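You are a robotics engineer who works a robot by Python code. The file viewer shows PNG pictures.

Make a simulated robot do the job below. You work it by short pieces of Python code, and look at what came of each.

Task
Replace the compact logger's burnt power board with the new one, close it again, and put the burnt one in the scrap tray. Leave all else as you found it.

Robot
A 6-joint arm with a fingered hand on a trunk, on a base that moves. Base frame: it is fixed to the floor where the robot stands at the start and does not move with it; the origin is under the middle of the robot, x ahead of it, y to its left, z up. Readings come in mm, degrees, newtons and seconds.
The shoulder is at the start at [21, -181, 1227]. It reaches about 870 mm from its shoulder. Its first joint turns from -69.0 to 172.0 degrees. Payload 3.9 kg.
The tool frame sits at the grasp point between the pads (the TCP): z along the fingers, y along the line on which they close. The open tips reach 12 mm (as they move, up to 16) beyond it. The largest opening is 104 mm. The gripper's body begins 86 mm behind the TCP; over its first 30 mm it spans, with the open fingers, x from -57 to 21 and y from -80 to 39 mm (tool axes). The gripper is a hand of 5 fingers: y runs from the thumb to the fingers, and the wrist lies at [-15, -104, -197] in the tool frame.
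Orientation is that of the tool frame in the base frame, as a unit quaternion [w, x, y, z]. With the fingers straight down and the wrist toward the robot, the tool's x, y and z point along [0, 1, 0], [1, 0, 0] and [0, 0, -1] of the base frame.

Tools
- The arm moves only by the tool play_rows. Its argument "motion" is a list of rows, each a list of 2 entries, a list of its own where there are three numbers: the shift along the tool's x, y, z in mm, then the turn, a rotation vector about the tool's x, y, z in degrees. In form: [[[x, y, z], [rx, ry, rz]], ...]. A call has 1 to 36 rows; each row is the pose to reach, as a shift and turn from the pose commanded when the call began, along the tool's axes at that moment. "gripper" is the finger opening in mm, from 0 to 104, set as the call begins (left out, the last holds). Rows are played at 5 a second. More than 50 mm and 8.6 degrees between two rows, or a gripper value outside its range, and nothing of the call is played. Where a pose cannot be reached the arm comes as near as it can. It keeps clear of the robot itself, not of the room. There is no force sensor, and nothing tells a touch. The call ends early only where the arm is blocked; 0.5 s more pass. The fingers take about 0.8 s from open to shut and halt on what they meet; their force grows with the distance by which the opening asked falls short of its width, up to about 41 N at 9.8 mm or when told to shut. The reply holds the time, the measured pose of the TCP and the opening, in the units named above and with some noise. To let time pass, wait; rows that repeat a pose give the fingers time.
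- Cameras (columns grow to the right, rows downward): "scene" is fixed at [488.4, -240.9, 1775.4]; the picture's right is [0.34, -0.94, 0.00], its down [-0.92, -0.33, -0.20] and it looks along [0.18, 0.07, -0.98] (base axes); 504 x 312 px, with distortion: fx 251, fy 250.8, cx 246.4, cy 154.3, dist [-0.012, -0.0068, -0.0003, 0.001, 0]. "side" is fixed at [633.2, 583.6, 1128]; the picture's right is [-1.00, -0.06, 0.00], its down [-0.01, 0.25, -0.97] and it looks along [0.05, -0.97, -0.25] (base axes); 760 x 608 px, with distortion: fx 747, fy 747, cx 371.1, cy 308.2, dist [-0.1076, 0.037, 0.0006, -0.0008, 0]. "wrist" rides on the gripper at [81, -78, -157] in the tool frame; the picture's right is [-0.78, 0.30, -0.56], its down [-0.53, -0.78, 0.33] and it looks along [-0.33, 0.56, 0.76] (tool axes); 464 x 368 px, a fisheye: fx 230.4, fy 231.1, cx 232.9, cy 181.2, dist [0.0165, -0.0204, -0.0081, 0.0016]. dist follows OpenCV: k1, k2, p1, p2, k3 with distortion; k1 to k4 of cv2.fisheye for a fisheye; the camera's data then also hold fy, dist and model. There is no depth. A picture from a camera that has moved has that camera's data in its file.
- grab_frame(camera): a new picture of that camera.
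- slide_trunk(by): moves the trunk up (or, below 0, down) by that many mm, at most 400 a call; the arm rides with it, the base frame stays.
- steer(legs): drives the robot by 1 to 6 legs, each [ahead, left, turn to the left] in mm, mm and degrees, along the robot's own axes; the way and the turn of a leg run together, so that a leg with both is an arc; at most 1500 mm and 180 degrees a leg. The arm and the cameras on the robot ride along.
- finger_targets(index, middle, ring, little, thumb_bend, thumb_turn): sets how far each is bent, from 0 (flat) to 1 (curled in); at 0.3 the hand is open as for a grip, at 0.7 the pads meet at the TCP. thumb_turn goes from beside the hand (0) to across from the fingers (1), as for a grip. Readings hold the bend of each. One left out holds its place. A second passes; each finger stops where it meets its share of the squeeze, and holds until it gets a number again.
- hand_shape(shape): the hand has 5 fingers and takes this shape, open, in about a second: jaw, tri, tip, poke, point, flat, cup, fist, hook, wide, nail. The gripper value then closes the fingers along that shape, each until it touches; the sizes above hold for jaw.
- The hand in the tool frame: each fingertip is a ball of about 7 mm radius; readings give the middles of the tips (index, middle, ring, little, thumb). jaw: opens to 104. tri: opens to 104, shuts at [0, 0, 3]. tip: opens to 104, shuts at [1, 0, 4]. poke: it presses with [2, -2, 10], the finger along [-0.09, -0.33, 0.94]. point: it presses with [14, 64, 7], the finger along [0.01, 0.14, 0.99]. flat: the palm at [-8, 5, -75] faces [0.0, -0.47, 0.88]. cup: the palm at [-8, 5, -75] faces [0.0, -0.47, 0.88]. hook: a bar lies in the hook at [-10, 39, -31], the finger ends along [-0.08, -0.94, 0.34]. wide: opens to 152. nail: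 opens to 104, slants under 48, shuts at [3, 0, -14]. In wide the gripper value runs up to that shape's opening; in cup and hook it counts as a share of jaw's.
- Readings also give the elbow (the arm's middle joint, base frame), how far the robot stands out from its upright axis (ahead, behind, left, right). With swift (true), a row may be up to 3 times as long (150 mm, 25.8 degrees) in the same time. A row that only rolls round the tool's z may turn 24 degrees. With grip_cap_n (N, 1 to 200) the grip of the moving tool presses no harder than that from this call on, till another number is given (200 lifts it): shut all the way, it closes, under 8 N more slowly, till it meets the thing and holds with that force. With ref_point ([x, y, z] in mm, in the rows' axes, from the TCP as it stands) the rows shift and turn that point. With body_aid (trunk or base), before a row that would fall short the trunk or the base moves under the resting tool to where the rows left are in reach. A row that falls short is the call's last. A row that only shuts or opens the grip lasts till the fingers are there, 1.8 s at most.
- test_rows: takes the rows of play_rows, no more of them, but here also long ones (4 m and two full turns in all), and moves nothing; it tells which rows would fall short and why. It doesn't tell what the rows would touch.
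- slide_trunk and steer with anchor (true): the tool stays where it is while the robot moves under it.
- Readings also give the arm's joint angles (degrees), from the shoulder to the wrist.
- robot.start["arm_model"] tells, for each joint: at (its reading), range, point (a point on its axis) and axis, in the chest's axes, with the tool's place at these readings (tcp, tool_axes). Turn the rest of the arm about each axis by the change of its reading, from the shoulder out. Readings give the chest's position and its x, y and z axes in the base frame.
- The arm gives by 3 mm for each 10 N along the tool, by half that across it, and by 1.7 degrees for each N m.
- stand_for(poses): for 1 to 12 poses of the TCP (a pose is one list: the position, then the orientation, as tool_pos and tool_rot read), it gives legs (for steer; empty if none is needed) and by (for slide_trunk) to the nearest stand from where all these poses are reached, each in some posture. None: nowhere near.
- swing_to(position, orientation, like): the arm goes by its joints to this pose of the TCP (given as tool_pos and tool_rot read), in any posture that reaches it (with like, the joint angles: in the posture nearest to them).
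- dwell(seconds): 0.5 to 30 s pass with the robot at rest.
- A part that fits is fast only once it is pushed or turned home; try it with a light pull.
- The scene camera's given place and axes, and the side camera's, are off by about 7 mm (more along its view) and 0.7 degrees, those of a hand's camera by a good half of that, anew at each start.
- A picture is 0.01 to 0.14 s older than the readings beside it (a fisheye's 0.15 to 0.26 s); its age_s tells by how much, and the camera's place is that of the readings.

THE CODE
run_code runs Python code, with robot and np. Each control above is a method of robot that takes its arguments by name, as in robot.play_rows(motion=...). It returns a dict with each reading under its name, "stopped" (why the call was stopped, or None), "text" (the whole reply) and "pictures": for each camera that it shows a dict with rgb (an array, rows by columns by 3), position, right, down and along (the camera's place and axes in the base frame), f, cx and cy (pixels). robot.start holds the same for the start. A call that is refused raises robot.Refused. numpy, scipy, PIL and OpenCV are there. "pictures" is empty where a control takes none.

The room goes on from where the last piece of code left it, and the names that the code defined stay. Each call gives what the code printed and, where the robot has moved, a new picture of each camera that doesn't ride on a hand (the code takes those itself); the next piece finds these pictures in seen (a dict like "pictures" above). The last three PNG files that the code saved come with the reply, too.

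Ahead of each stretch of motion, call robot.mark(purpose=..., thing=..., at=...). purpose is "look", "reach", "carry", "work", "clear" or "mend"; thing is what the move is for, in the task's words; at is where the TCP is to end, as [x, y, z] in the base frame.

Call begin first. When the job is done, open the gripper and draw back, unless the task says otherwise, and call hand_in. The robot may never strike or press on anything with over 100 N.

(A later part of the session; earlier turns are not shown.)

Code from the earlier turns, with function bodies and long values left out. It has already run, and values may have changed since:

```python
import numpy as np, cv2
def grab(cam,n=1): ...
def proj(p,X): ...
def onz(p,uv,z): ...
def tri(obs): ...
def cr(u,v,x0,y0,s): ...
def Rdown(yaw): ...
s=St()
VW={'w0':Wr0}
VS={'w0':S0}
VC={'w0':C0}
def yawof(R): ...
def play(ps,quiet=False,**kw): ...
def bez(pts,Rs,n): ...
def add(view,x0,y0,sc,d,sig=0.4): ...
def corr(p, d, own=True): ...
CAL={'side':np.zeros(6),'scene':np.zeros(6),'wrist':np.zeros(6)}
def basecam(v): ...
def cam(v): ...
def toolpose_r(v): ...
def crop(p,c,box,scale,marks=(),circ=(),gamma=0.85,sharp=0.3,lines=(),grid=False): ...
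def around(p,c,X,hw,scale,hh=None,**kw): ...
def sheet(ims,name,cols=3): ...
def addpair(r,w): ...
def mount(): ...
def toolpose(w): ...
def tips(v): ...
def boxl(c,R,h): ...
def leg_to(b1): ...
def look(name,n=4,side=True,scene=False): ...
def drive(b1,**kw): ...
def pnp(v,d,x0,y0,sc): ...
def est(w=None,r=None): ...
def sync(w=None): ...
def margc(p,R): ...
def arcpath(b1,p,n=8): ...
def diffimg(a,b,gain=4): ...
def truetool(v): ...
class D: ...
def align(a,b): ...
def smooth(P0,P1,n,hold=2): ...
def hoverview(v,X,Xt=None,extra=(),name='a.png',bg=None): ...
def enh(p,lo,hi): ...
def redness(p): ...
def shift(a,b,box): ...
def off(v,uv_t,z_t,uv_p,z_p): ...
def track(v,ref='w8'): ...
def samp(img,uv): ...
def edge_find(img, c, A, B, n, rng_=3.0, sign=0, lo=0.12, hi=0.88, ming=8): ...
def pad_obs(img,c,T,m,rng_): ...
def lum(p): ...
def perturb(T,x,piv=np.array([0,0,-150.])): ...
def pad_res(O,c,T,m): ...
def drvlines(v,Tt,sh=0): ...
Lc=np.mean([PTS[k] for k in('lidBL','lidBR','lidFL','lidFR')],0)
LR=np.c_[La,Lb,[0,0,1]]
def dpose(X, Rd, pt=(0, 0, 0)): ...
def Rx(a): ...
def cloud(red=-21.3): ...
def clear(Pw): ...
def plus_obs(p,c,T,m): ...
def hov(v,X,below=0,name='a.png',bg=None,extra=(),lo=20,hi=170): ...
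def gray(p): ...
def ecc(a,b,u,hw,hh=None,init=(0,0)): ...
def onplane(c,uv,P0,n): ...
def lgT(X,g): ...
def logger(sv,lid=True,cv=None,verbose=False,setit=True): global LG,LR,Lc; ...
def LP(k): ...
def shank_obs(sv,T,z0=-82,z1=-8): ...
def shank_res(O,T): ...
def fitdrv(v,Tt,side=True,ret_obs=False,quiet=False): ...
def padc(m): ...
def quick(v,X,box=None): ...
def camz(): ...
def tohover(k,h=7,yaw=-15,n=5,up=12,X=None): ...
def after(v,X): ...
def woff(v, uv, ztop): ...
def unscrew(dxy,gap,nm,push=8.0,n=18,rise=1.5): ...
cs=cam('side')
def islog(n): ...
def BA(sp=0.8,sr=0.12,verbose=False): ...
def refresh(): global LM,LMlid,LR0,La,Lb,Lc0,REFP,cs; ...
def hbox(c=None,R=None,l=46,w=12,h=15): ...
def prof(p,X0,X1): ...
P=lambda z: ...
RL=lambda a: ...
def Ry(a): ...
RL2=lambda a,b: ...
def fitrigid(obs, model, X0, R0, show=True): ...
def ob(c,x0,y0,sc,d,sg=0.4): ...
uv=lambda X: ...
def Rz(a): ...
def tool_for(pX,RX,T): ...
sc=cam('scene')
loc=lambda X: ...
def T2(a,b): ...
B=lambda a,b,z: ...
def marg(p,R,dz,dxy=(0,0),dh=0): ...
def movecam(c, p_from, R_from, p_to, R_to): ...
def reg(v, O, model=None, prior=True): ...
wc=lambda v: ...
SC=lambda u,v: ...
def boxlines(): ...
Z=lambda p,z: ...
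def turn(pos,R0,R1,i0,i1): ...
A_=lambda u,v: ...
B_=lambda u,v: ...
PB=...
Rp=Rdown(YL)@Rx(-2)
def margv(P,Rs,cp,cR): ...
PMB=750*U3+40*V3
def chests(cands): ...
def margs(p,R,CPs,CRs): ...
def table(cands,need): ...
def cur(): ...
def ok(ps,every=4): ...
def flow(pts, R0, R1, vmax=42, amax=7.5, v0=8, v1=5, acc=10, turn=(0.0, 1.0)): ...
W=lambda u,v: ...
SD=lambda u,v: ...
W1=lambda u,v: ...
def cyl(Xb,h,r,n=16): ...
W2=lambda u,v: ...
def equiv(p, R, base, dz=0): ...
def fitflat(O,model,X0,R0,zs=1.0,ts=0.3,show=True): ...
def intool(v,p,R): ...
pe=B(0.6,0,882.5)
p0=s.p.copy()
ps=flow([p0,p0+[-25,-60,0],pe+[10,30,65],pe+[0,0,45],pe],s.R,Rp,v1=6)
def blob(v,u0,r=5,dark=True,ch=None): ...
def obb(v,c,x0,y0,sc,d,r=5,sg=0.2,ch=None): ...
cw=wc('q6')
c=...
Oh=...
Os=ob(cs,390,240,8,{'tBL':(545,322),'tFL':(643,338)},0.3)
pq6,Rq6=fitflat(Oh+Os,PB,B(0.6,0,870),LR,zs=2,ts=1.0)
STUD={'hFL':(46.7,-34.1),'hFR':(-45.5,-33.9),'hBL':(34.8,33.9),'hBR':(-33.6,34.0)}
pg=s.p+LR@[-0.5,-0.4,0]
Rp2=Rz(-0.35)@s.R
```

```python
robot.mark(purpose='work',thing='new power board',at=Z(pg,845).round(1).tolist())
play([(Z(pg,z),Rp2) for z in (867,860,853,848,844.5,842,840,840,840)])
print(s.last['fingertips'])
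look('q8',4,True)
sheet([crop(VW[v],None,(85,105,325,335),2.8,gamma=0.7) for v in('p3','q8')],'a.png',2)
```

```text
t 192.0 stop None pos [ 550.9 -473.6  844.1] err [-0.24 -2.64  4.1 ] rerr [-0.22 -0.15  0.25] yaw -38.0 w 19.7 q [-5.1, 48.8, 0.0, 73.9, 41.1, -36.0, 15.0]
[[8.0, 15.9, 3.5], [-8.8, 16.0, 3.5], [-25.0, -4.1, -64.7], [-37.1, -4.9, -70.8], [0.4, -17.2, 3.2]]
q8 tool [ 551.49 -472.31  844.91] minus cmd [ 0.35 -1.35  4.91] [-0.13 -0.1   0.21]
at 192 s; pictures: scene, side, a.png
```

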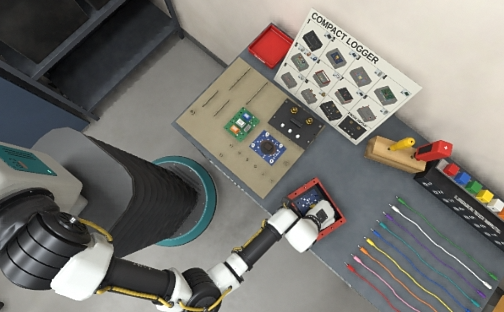

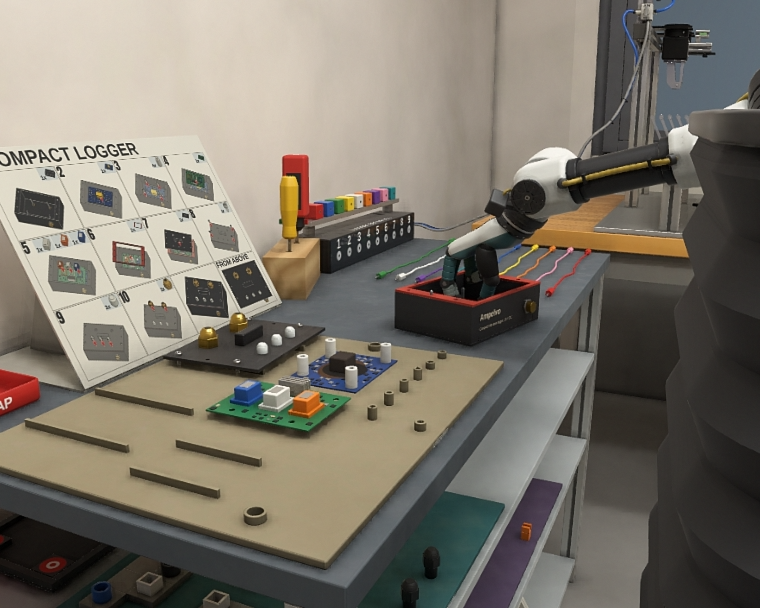

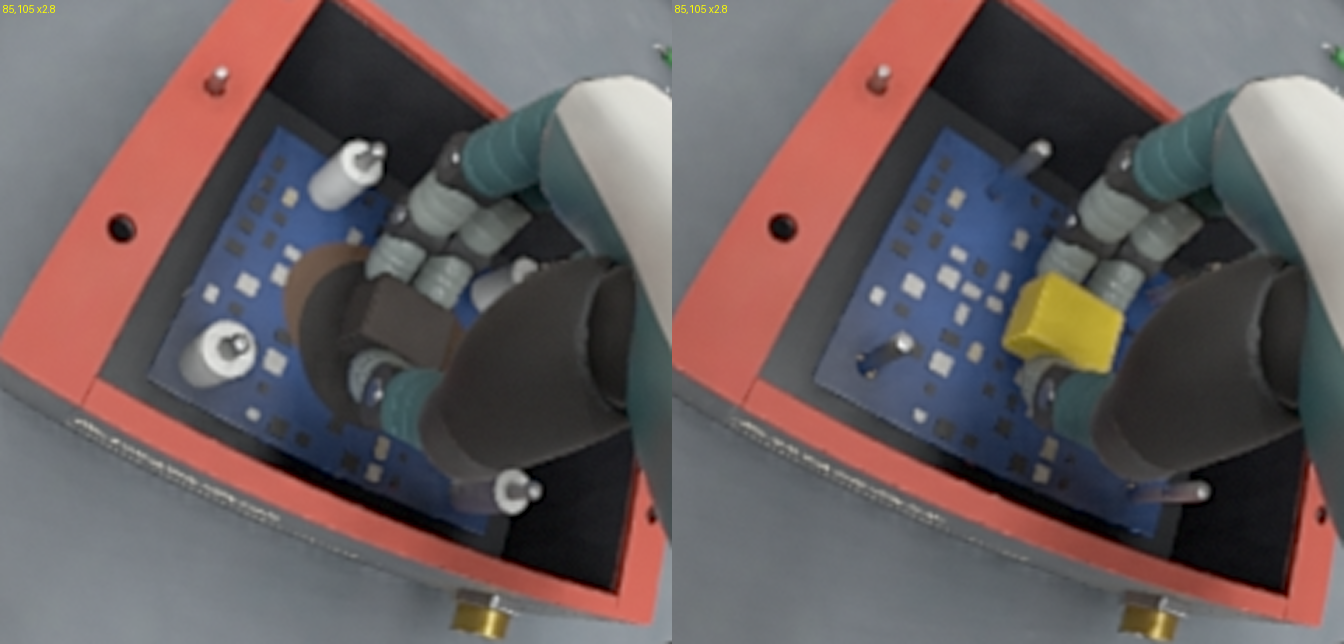

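```python
S2=grab('side',8); C3=grab('scene',10)
crop(S2,cs,(280,328,410,400),10,gamma=0.9).save('a.png')
around(C3,sc,PMB,24,24,24,gamma=1.0).save('b.png')
```

```text
crop 243 124 24
at 192 s; pictures: a.png, b.png
```

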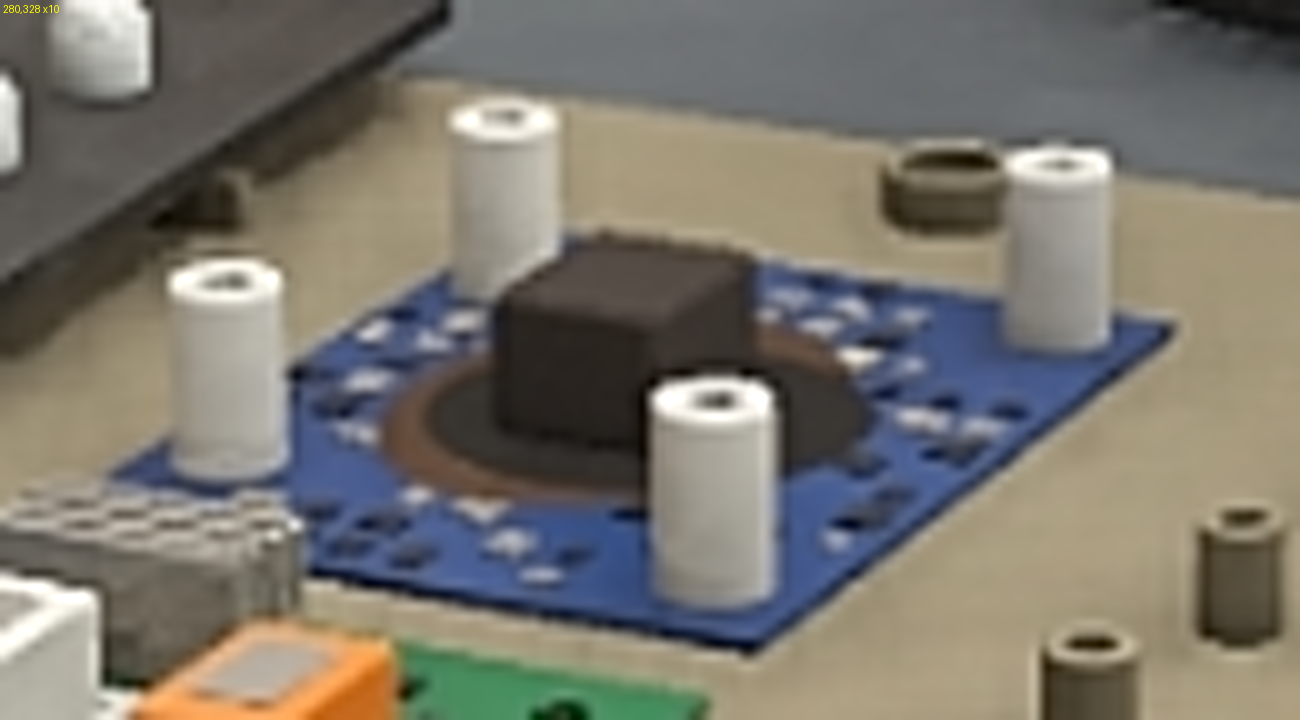

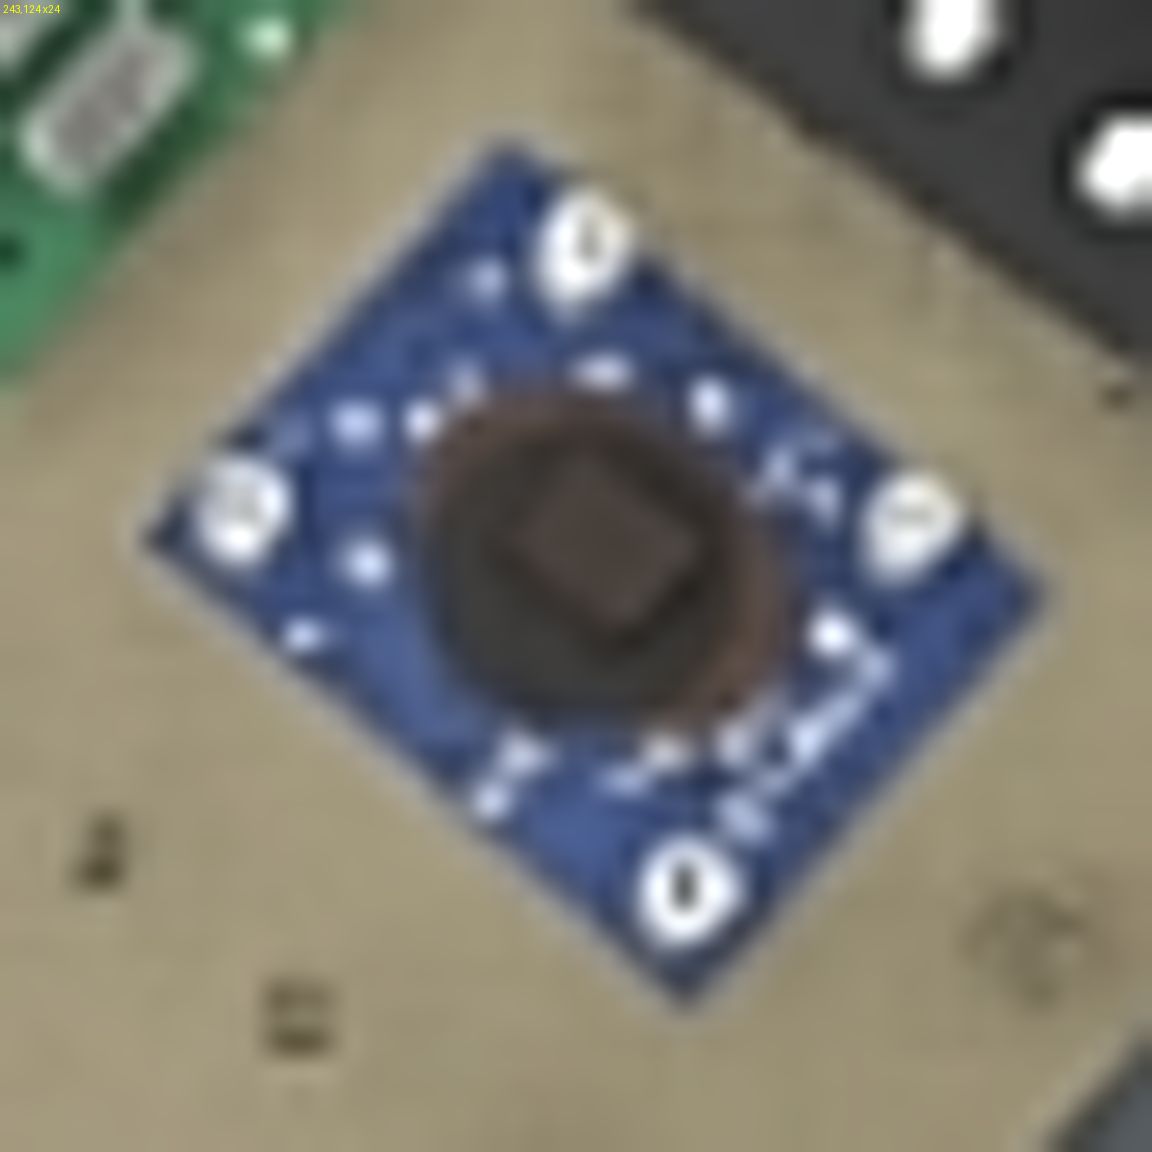

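```python
SP={}
for k,a,b,bb in [('BL',(226,281),(590,240),(230,460)),('BR',(505,118),(915,517),None),('FL',(713,399),(243,503),(714,588)),('FR',(1059,164),(688,888),(1057,337))]:
    X,e=tri([(cs,cr(*a,280,328,10)),(sc,cr(*b,243,124,24))]); SP[k]=X; print(k,X.round(1),uv(X),e.round(2))
    if bb:
        zz=np.linspace(824,836,121); d=[np.linalg.norm(proj(cs,Z(X,z))[0]-cr(*bb,280,328,10)) for z in zz]; print('  bottom z',zz[np.argmin(d)])
X=SP['FL']; print('dia',128/10*np.linalg.norm(X-cs['position'])/747)
ch,q=cur(); yaws=[20,7,-10,-21,-38,-60,-83,-100,-113,-128]; print('      ',yaws)
pts={'sFR':Z(SP['FR'],850),'sBR':Z(SP['BR'],850),'sFL':Z(SP['FL'],850),'sBL':Z(SP['BL'],850),'s+':Z(SP['FR'],900),'mid':np.array([610,-370,925.]),'FR':B(-46,-34,879),'FR+':B(-46,-34,915),'FL':B(46,-34,879),'FL+':B(46,-34,915),'BL':B(34,34,879),'BL+':B(34,34,915),'BR':B(-34,34,879),'BR+':B(-34,34,915)}
for k,p in pts.items():
    m,_=margv([p]*len(yaws),[Rdown(y) for y in yaws],ch[0],ch[1]); print('%6s'%k,' '.join('%4d'%a for a in np.clip(m,-9,99)))
```

```text
BL [ 757.2 -221.8  852.1] [785.5  74.1 852.1] [-0.05 -0.01 -0.05  0.17]
  bottom z 830.5
BR [ 732.2 -284.7  852.3] [785.6   6.5 852.3] [-0.02 -0.01 -0.02  0.07]
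FL [ 698.5 -184.4  852.4] [717.1  87.1 852.4] [-0.   -0.   -0.    0.01]
  bottom z 830.6
FR [ 664.3 -270.3  852.4] [717.1  -5.3 852.4] [ 0.01  0.    0.01 -0.02]
  bottom z 830.6
dia 13.913186583776964
       [20, 7, -10, -21, -38, -60, -83, -100, -113, -128]
   sFR   49   49   49   48   42   36   31   29   22   16
   sBR   44   48   45   42   37   32   28   27   26   20
   sFL   44   41   35   32   26   21   17   16   16   13
   sBL   42   40   36   33   28   23   20   19   19   20
    s+   47   44   40   40   40   37   28   21   15    8
   mid   34   35   35   37   40   43   29   21   15    9
    FR    6   20   25   23   22   32   41   42   34   26
   FR+   16   21   20   17   10   19   31   37   29   21
    FL   29   31   28   29   35   45   42   32   25   18
   FL+   27   27   22   20   24   34   37   26   19   12
    BL   -9   21   31   34   39   49   48   40   34   29
   BL+   15   26   32   34   39   47   42   33   28   23
    BR   -9   -9   16   24   30   39   45   41   33   18
   BR+   -9   -9   22   27   31   38   43   40   35   29
at 192 s; pictures: none, as the robot has not moved
```

```python
RS=lambda y:Rdown(y)@Rx(-2)
def spgrip(X,R,z): return Z(X-2.0*R[:,1],z)
p0=s.p.copy(); R0=s.R.copy()
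R1=RS(7); pe=spgrip(SP['FR'],R1,866)
robot.mark(purpose='clear',thing='new power board',at=Z(p0,900).round(1).tolist())
play([(Z(p0,z),R0) for z in (843,845,853,870,890)],gripper=28)
p1=s.p.copy()
ps=flow([p1,p1+[0,0,25],p1+[25,45,30],pe+[-15,-25,45],pe+[0,0,20],pe],R0,R1,v0=18,v1=6,turn=(0.08,0.9))
if ok(ps):
    robot.mark(purpose='reach',thing='spacer',at=Z(pe,850).round(1).tolist())
    play(ps+[ps[-1]]*2)
    print(s.last['fingertips'])
    look('s1',4,True,True)
    T=tips('s1')
    crop(VW['s1'],wc('s1'),(160,170,280,280),9,gamma=0.9,marks=[SP['FR']],lines=cyl(Z(SP['FR'],830.5),21.8,7)).save('a.png')
    around(VS['s1'],cs,SP['FR'],45,12,40,gamma=0.8,circ=[(t,7) for t in T[[0,1,4]]]).save('b.png')
    around(VC['s1'],sc,Lc+[0,0,-25],32,18,32,gamma=0.6).save('c.png')
```

```text
t 193.5 stop None pos [ 551.9 -472.7  891.2] err [ 0.76 -1.74  1.2 ] rerr [-0.07 -0.21  0.15] yaw -38.2 w 29.6 q [-11.9, 57.0, 0.0, 83.1, 41.9, -37.4, 25.3]
min margin 46 end q [ -0.  36.  95.  51. -57. -25.] max dq 10.0 every row is in reach
t 196.1 stop None pos [ 661.1 -271.3  864.6] err [-1.19 -0.75 -1.4 ] rerr [-0.28 -0.13 -0.03] yaw 7.0 w 29.7 q [-0.8, 35.9, 0.0, 95.6, 50.7, -57.2, -24.3]
[[8.0, 20.6, 3.7], [-8.8, 20.6, 3.7], [-25.6, -7.2, -55.2], [-35.9, -7.5, -61.1], [-0.1, -21.0, 2.3]]
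s1 tool [ 660.82 -271.21  864.99] minus cmd [-1.46 -0.66 -1.01] [-0.17 -0.28 -0.11]
crop 340 304 12
crop 282 176 18
at 196 s; pictures: scene, side, a.png, b.png, c.png
```

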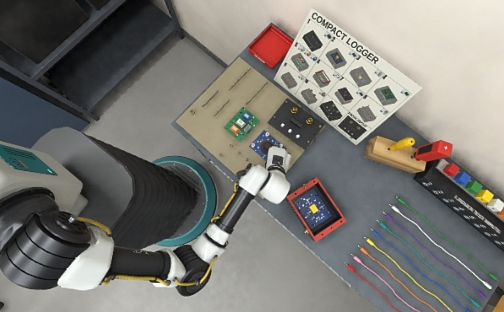

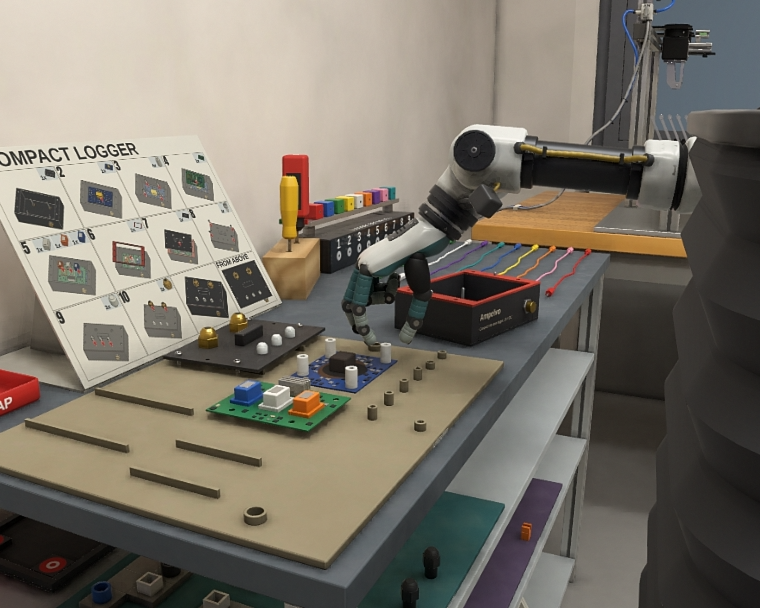

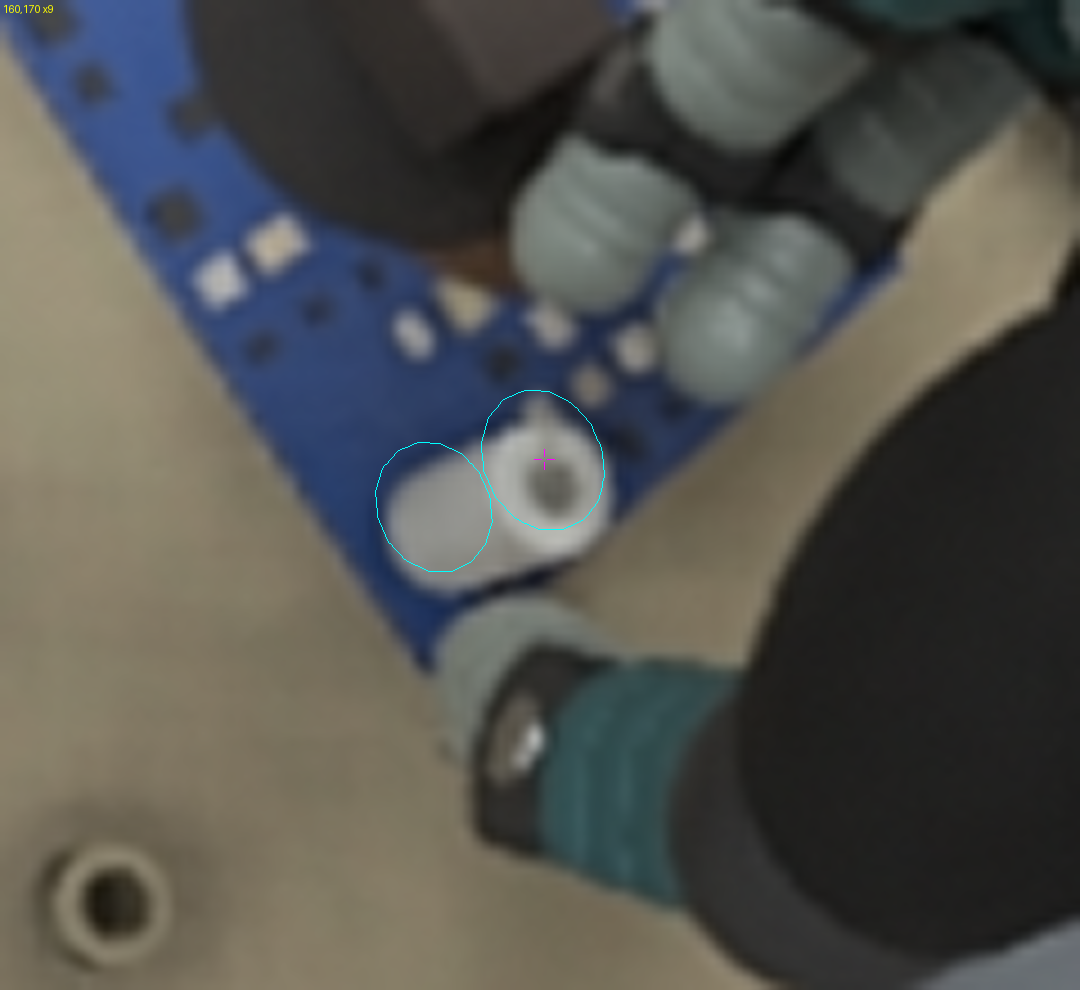

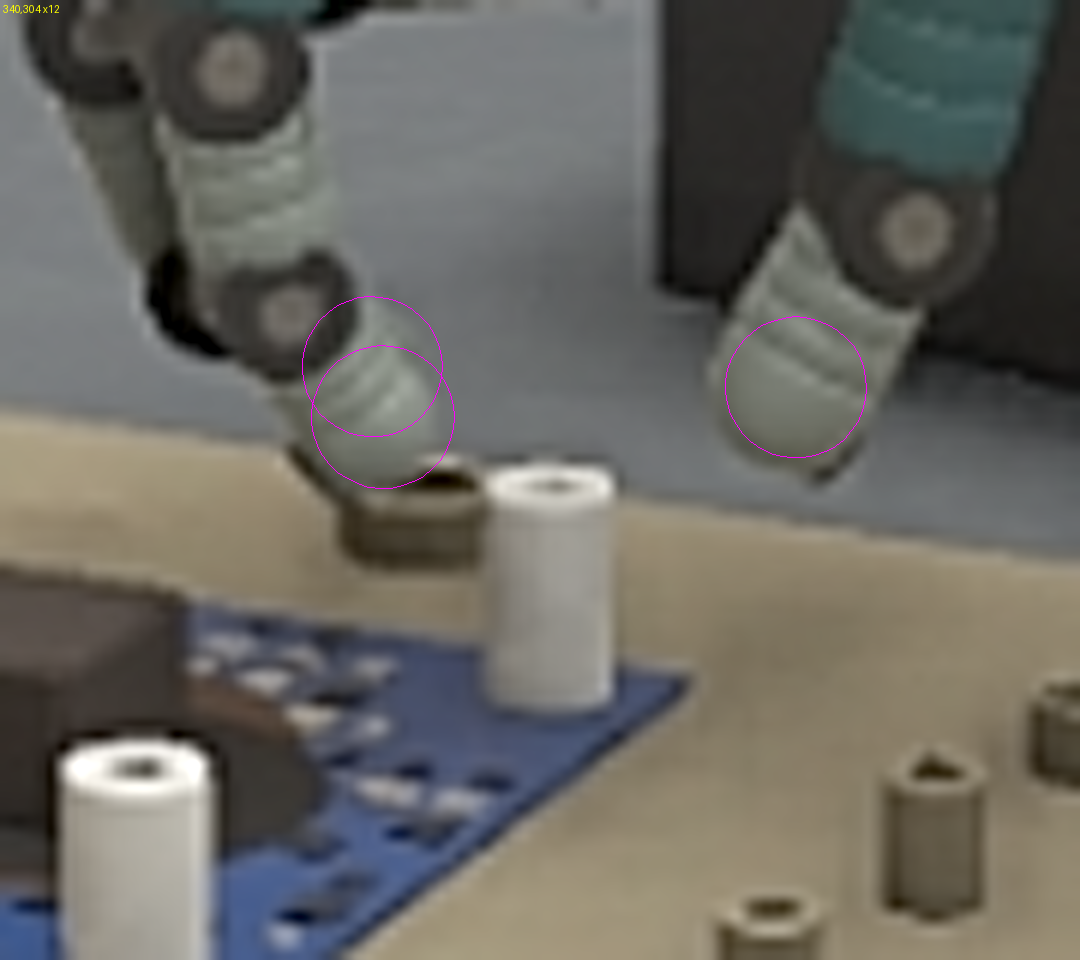

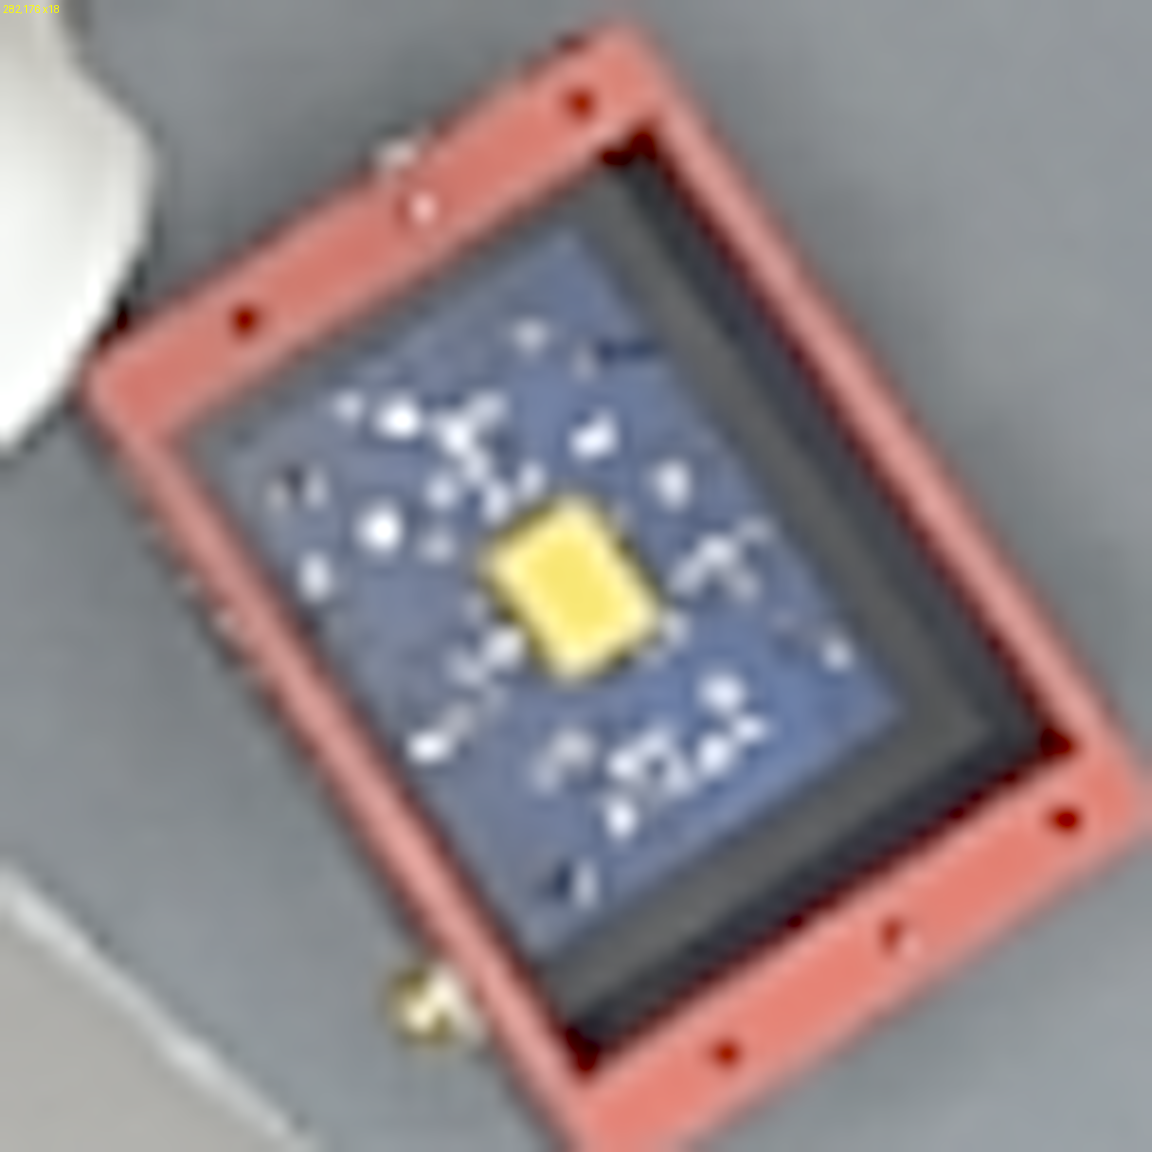

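```python
v='s1'; c=wc(v); tp,tR=toolpose(v); T=tips(v)
u=cr(548,489,160,170,9)
for z in (851,852.3,854): print(z,((onz(c,u,z)[0]-tp)@tR).round(1))
print('side/scene',((SP['FR']-tp)@tR).round(1))
X,e=tri([(c,u),(cs,cr(550,485,340,304,12))]); print('wrist+side',((X-tp)@tR).round(1),X,e)
print(CAL['wrist'],mount()[0])
crop(VW[v],c,(190,175,270,265),13,gamma=0.9,circ=[(t,7) for t in T[[0,1,4]]],lines=cyl(Z(onz(c,u,852.3)[0],830.5),21.8,7)).save('a.png')
```

```text
851 [-1.5  1.1 14. ]
852.3 [-0.9  0.5 12.7]
854 [-0.1 -0.3 11. ]
side/scene [ 0.5  3.  12.7]
wrist+side [-1.9  1.9 14.2] [ 663.46 -272.81  850.88] [ 0.52 -0.51  0.82  0.56]
[ 3.76  2.26  4.41 -0.21 -0.    0.31] [  81.66  -78.05 -157.1 ]
at 196 s; pictures: a.png
```

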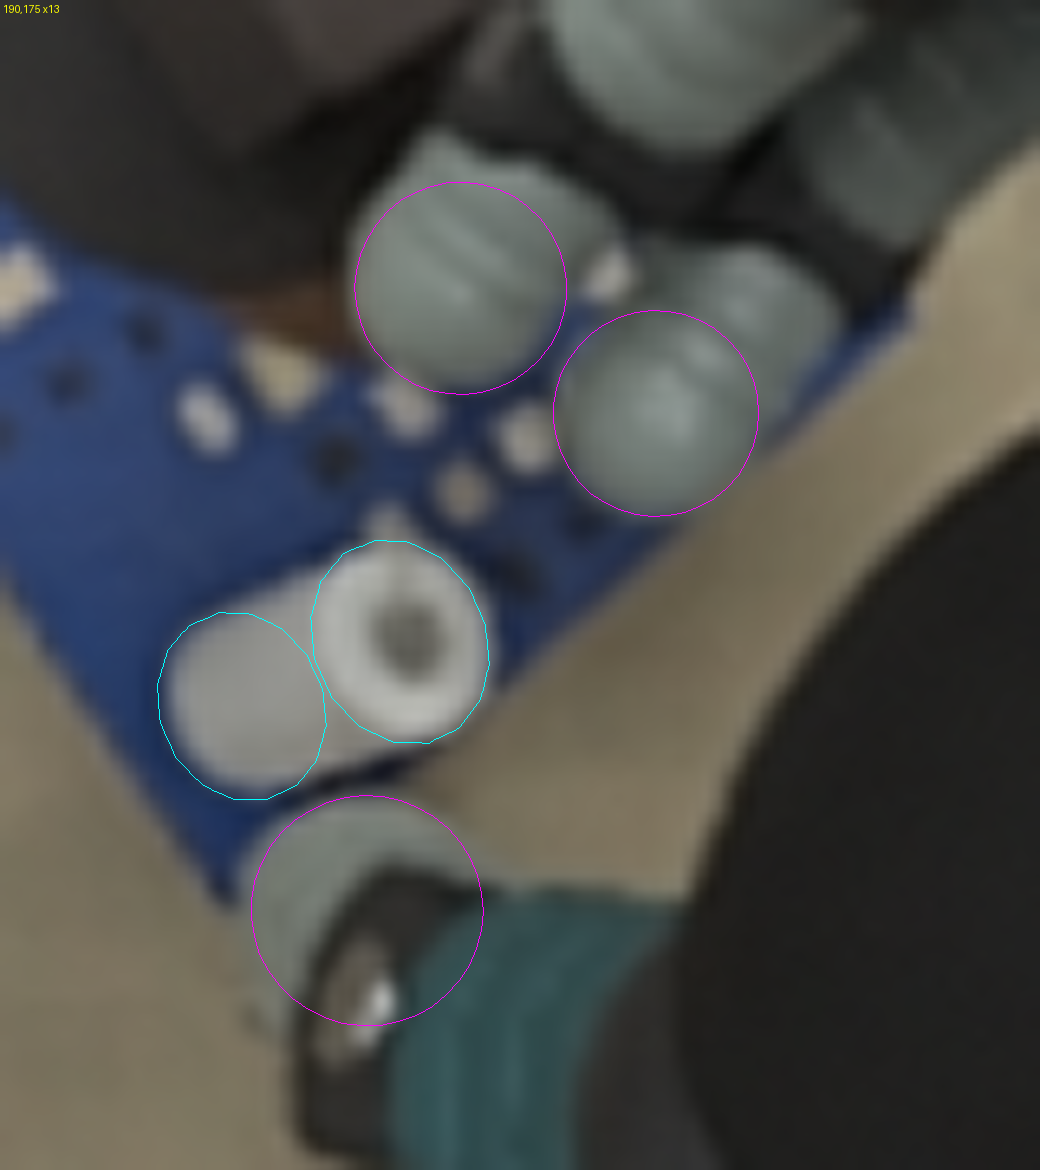

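```python
pg=s.p+s.R@[-1.1,-0.4,0]; pg[2]=s.p[2]-15.8; Rg_=s.R.copy(); z0=s.p[2]
robot.mark(purpose='reach',thing='spacer',at=pg.round(1).tolist())
play([(Z(pg,z),Rg_) for z in (z0-7,z0-13,pg[2],pg[2],pg[2])])
look('s2',4,True)
v='s2'; c=wc(v); tp,tR=toolpose(v); T=tips(v)
Xt=tp+tR@[-0.4,2.2,-2.7]
crop(VW[v],c,(190,175,270,265),11,gamma=0.9,circ=[(t,7) for t in T[[0,1,4]]],lines=cyl(Xt-[0,0,21.8],21.8,7)).save('a.png')
around(VS[v],cs,SP['FR'],40,12,34,gamma=0.8,circ=[(t,7) for t in T[[0,1,4]]],lines=cyl(Xt-[0,0,21.8],21.8,7)).save('b.png')
```

```text
t 197.2 stop None pos [ 661.9 -272.4  849. ] err [-0.12 -0.71 -1.2 ] rerr [-0.28 -0.13 -0.03] yaw 7.0 w 29.7 q [-0.1, 34.4, 0.0, 92.7, 50.7, -56.0, -26.9]
s2 tool [ 660.97 -272.91  848.65] minus cmd [-1.05 -1.23 -1.55] [-0.23 -0.32  0.05]
crop 345 310 12
at 197 s; pictures: scene, side, a.png, b.png
```

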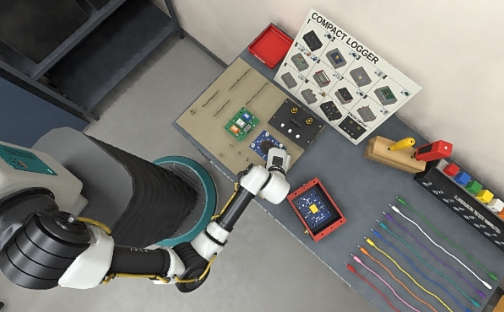

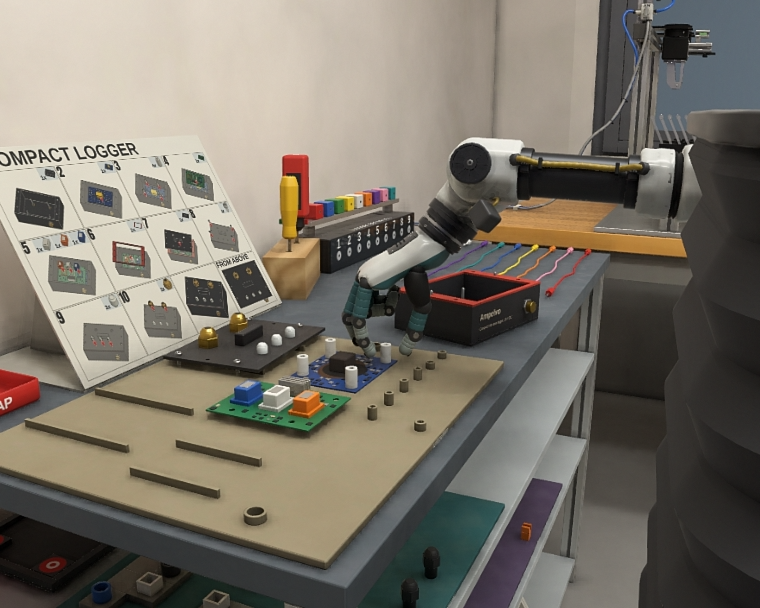

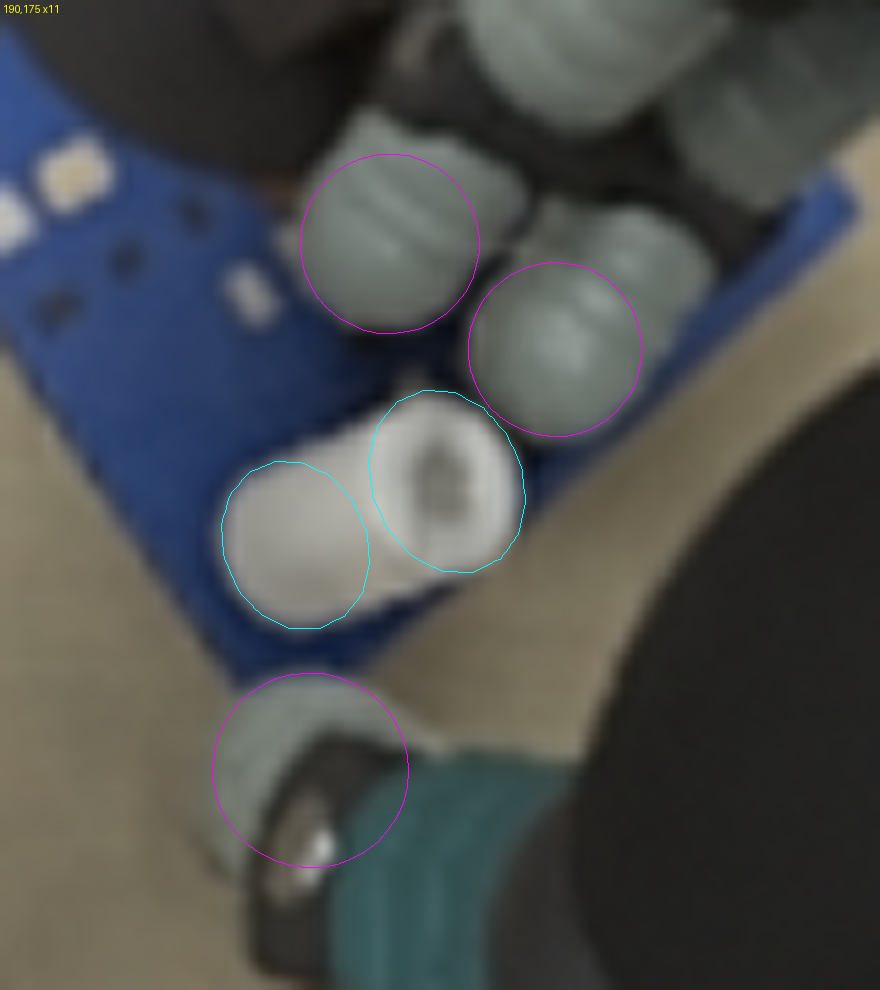

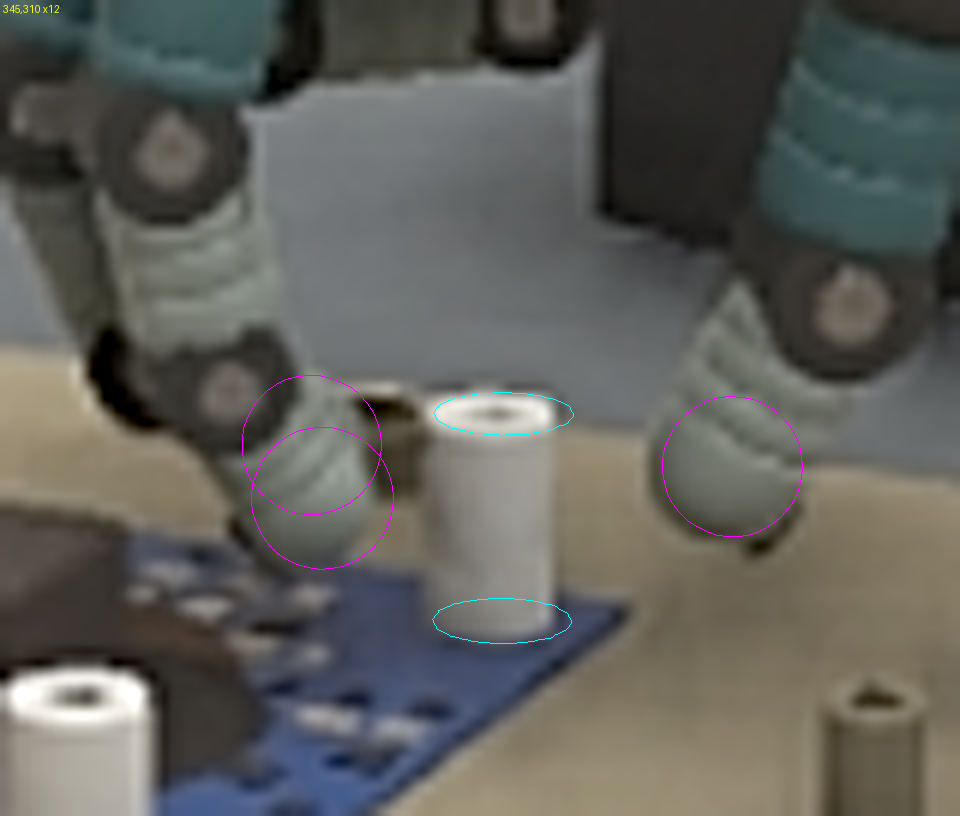

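```python
play([(pg,Rg_)]*5,gripper=8,grip_cap_n=5)
print(s.last['fingertips'])
look('s3',3,True)
robot.mark(purpose='carry',thing='spacer',at=(pg+[0,0,24]).round(1).tolist())
play([(pg+[0,0,d],Rg_) for d in (5,13,24,24)])
print(s.last['fingertips'])
look('s4',4,True)
ims=[];im2=[]
for v in('s3','s4'):
    c=wc(v); tp,tR=toolpose(v); Xt=tp+tR@[-0.4,2.2,-2.7]
    ims.append(crop(VW[v],c,(195,185,260,260),10,gamma=0.9,lines=cyl(Xt-[0,0,21.8],21.8,6.7)))
    im2.append(around(VS[v],cs,Xt,27,12,30,gamma=0.8))
sheet(ims,'a.png',2); sheet(im2,'b.png',2)
```

```text
t 199.6 stop None pos [ 661.9 -272.2  849.1] err [-0.12 -0.51 -1.1 ] rerr [-0.28 -0.13 -0.03] yaw 7.0 w 6.3 q [-0.2, 34.4, 0.0, 92.7, 50.7, -56.0, -26.9]
[[9.0, 9.4, 3.0], [-9.0, 8.8, 4.0], [-25.7, -6.0, -60.0], [-36.3, -7.6, -65.8], [-0.3, -11.9, 2.5]]
s3 tool [ 660.89 -272.79  848.65] minus cmd [-1.13 -1.1  -1.55] [-0.23 -0.33  0.05]
t 201.6 stop None pos [ 660.9 -273.9  874.6] err [-1.12 -2.21  0.4 ] rerr [-0.28 -0.13 -0.03] yaw 7.0 w 5.7 q [-0.8, 37.1, 0.0, 96.7, 51.3, -57.7, -23.2]
[[10.0, 10.3, 4.0], [-9.0, 8.8, 4.0], [-25.3, -7.4, -57.0], [-36.1, -7.6, -63.4], [-0.3, -11.9, 2.5]]
s4 tool [ 661.81 -272.38  874.96] minus cmd [-0.21 -0.69  0.76] [-0.19 -0.18  0.07]
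crop 360 314 12
crop 359 293 12
at 202 s; pictures: scene, side, a.png, b.png
```

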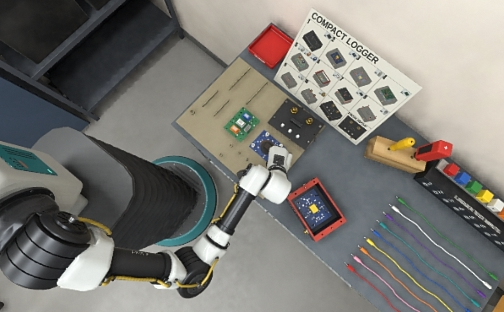

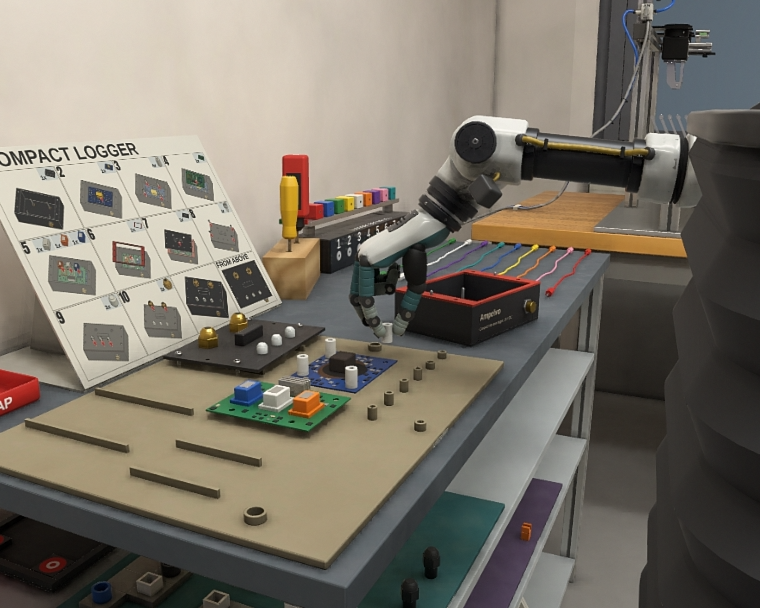

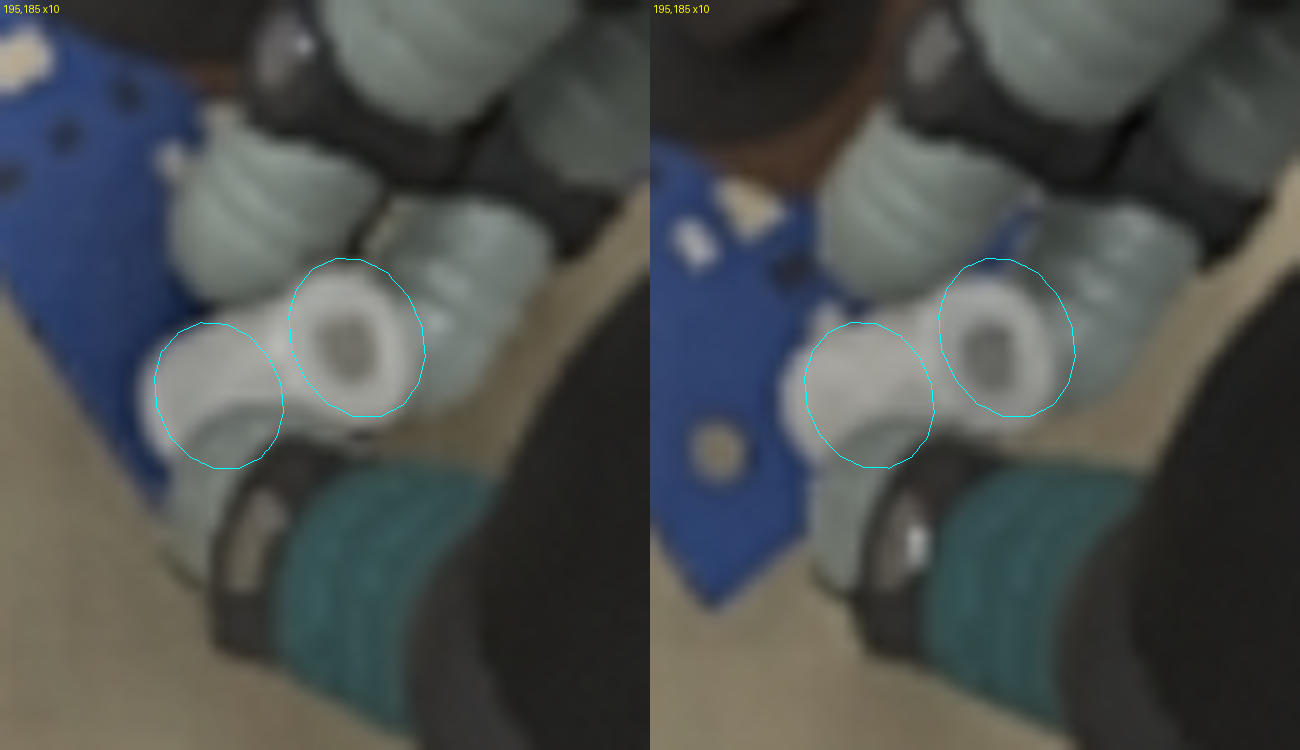

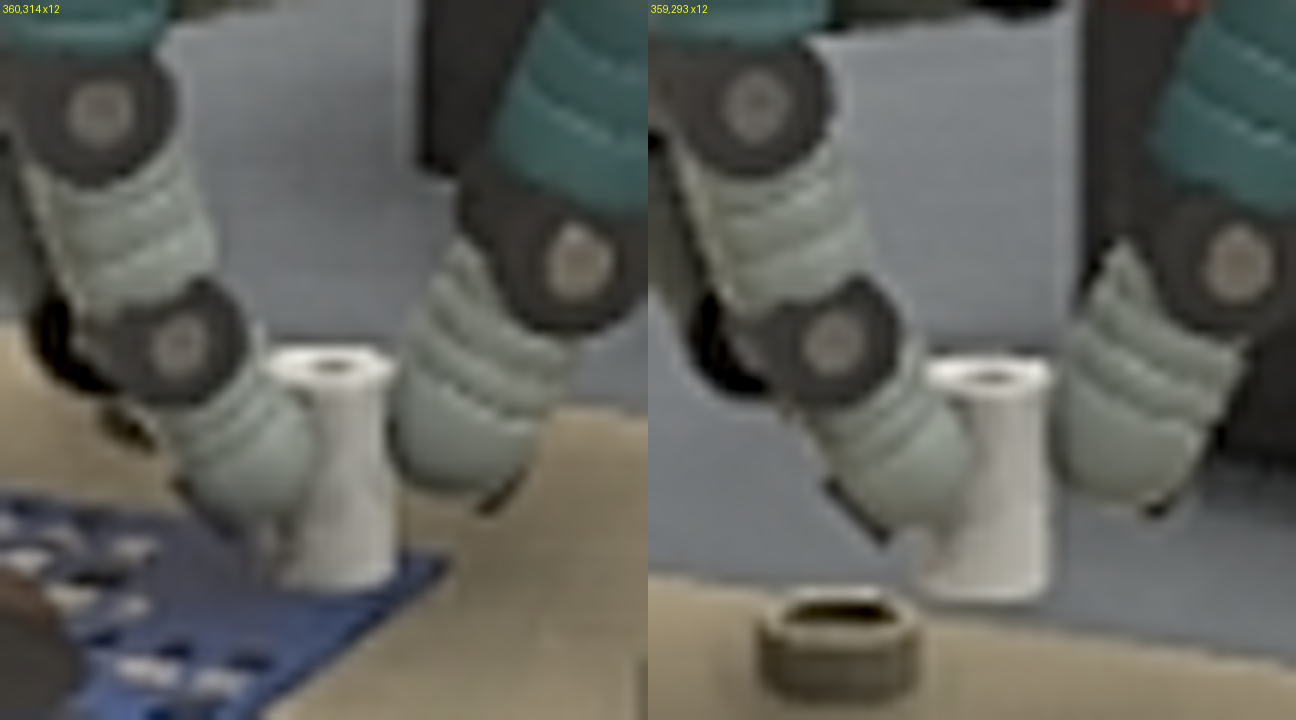

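```python
v='s4'; c=wc(v); tp,tR=toolpose(v)
Xt,e1=tri([(c,cr(340,355,195,185,10)),(cs,cr(342,375,359,293,12))]); Xb,e2=tri([(c,cr(200,403,195,185,10)),(cs,cr(338,583,359,293,12))])
print(((Xt-tp)@tR).round(1),e1.round(1),((Xb-tp)@tR).round(1),e2.round(1),(Xt-Xb).round(1))
SB=(Xb-tp)@tR
logger(VS['s4'],lid=False,setit=False)
def stud(k,z): return B(*STUD['h'+k],z)
Rg_=s.R.copy(); pe=stud('FR',869.5)-Rg_@SB; p0=s.p.copy(); print(pe,loc(pe))
ps=flow([p0,p0+[0,0,45],p0+[-30,-40,65],pe+[20,30,60],pe+[0,0,45],pe],Rg_,Rg_,v0=14,v1=5)
print([(loc(p)[:2].tolist(),round(p[2])) for p,R in ps])
if ok(ps+[(pe-[0,0,12],Rg_)]):
    robot.mark(purpose='carry',thing='spacer',at=(pe-[0,0,11]).round(1).tolist())
    play(ps+[ps[-1]]*2)
    print(s.last['fingertips'])
    look('s5',5,True)
    crop(VW['s5'],None,(60,90,330,350),4.4,gamma=0.65).save('a.png')
    crop(VS['s5'],cs,(460,245,550,315),12,gamma=0.7).save('b.png')
```

```text
[ 0.   0.6 -1.7] [ 0.1 -0.1  0.2  0.1] [ 1.   0.1 19.6] [ 0.1 -0.1  0.2  0.1] [-0.2 -0.9 21.3]
logger moved [-1.13  0.32 -0.55] sd [0.12 0.32 0.1 ] n 5 rms 0.16723463367220517
[ 495.99 -487.36  889.05] [-46.7 -33.8   5.8]
[([221.0, -35.4], 892), ([199.6, -35.3], 911), ([163.5, -35.3], 924), ([122.5, -35.2], 931), ([81.0, -35.2], 935), ([39.9, -35.0], 935), ([4.4, -34.8], 932), ([-23.2, -34.5], 924), ([-40.6, -34.1], 911), ([-46.2, -33.8], 897), ([-46.7, -33.8], 889)]
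min margin 35 end q [  7.  60.  50. 100. -61. -73.] max dq 14.0 every row is in reach
t 205.2 stop None pos [ 495.6 -488.8  890.2] err [-0.39 -1.44  1.15] rerr [-0.2  -0.04 -0.03] yaw 7.0 w 5.5 q [1.3, 63.9, 0.0, 56.3, 104.0, -57.5, -69.4]
[[10.0, 10.3, 4.0], [-9.0, 8.8, 4.0], [-25.3, -7.4, -57.0], [-36.1, -7.6, -63.4], [-0.3, -11.9, 2.5]]
s5 tool [ 494.74 -489.59  890.53] minus cmd [-1.26 -2.23  1.48] [-0.31  0.05 -0.07]
at 205 s; pictures: scene, side, a.png, b.png
```

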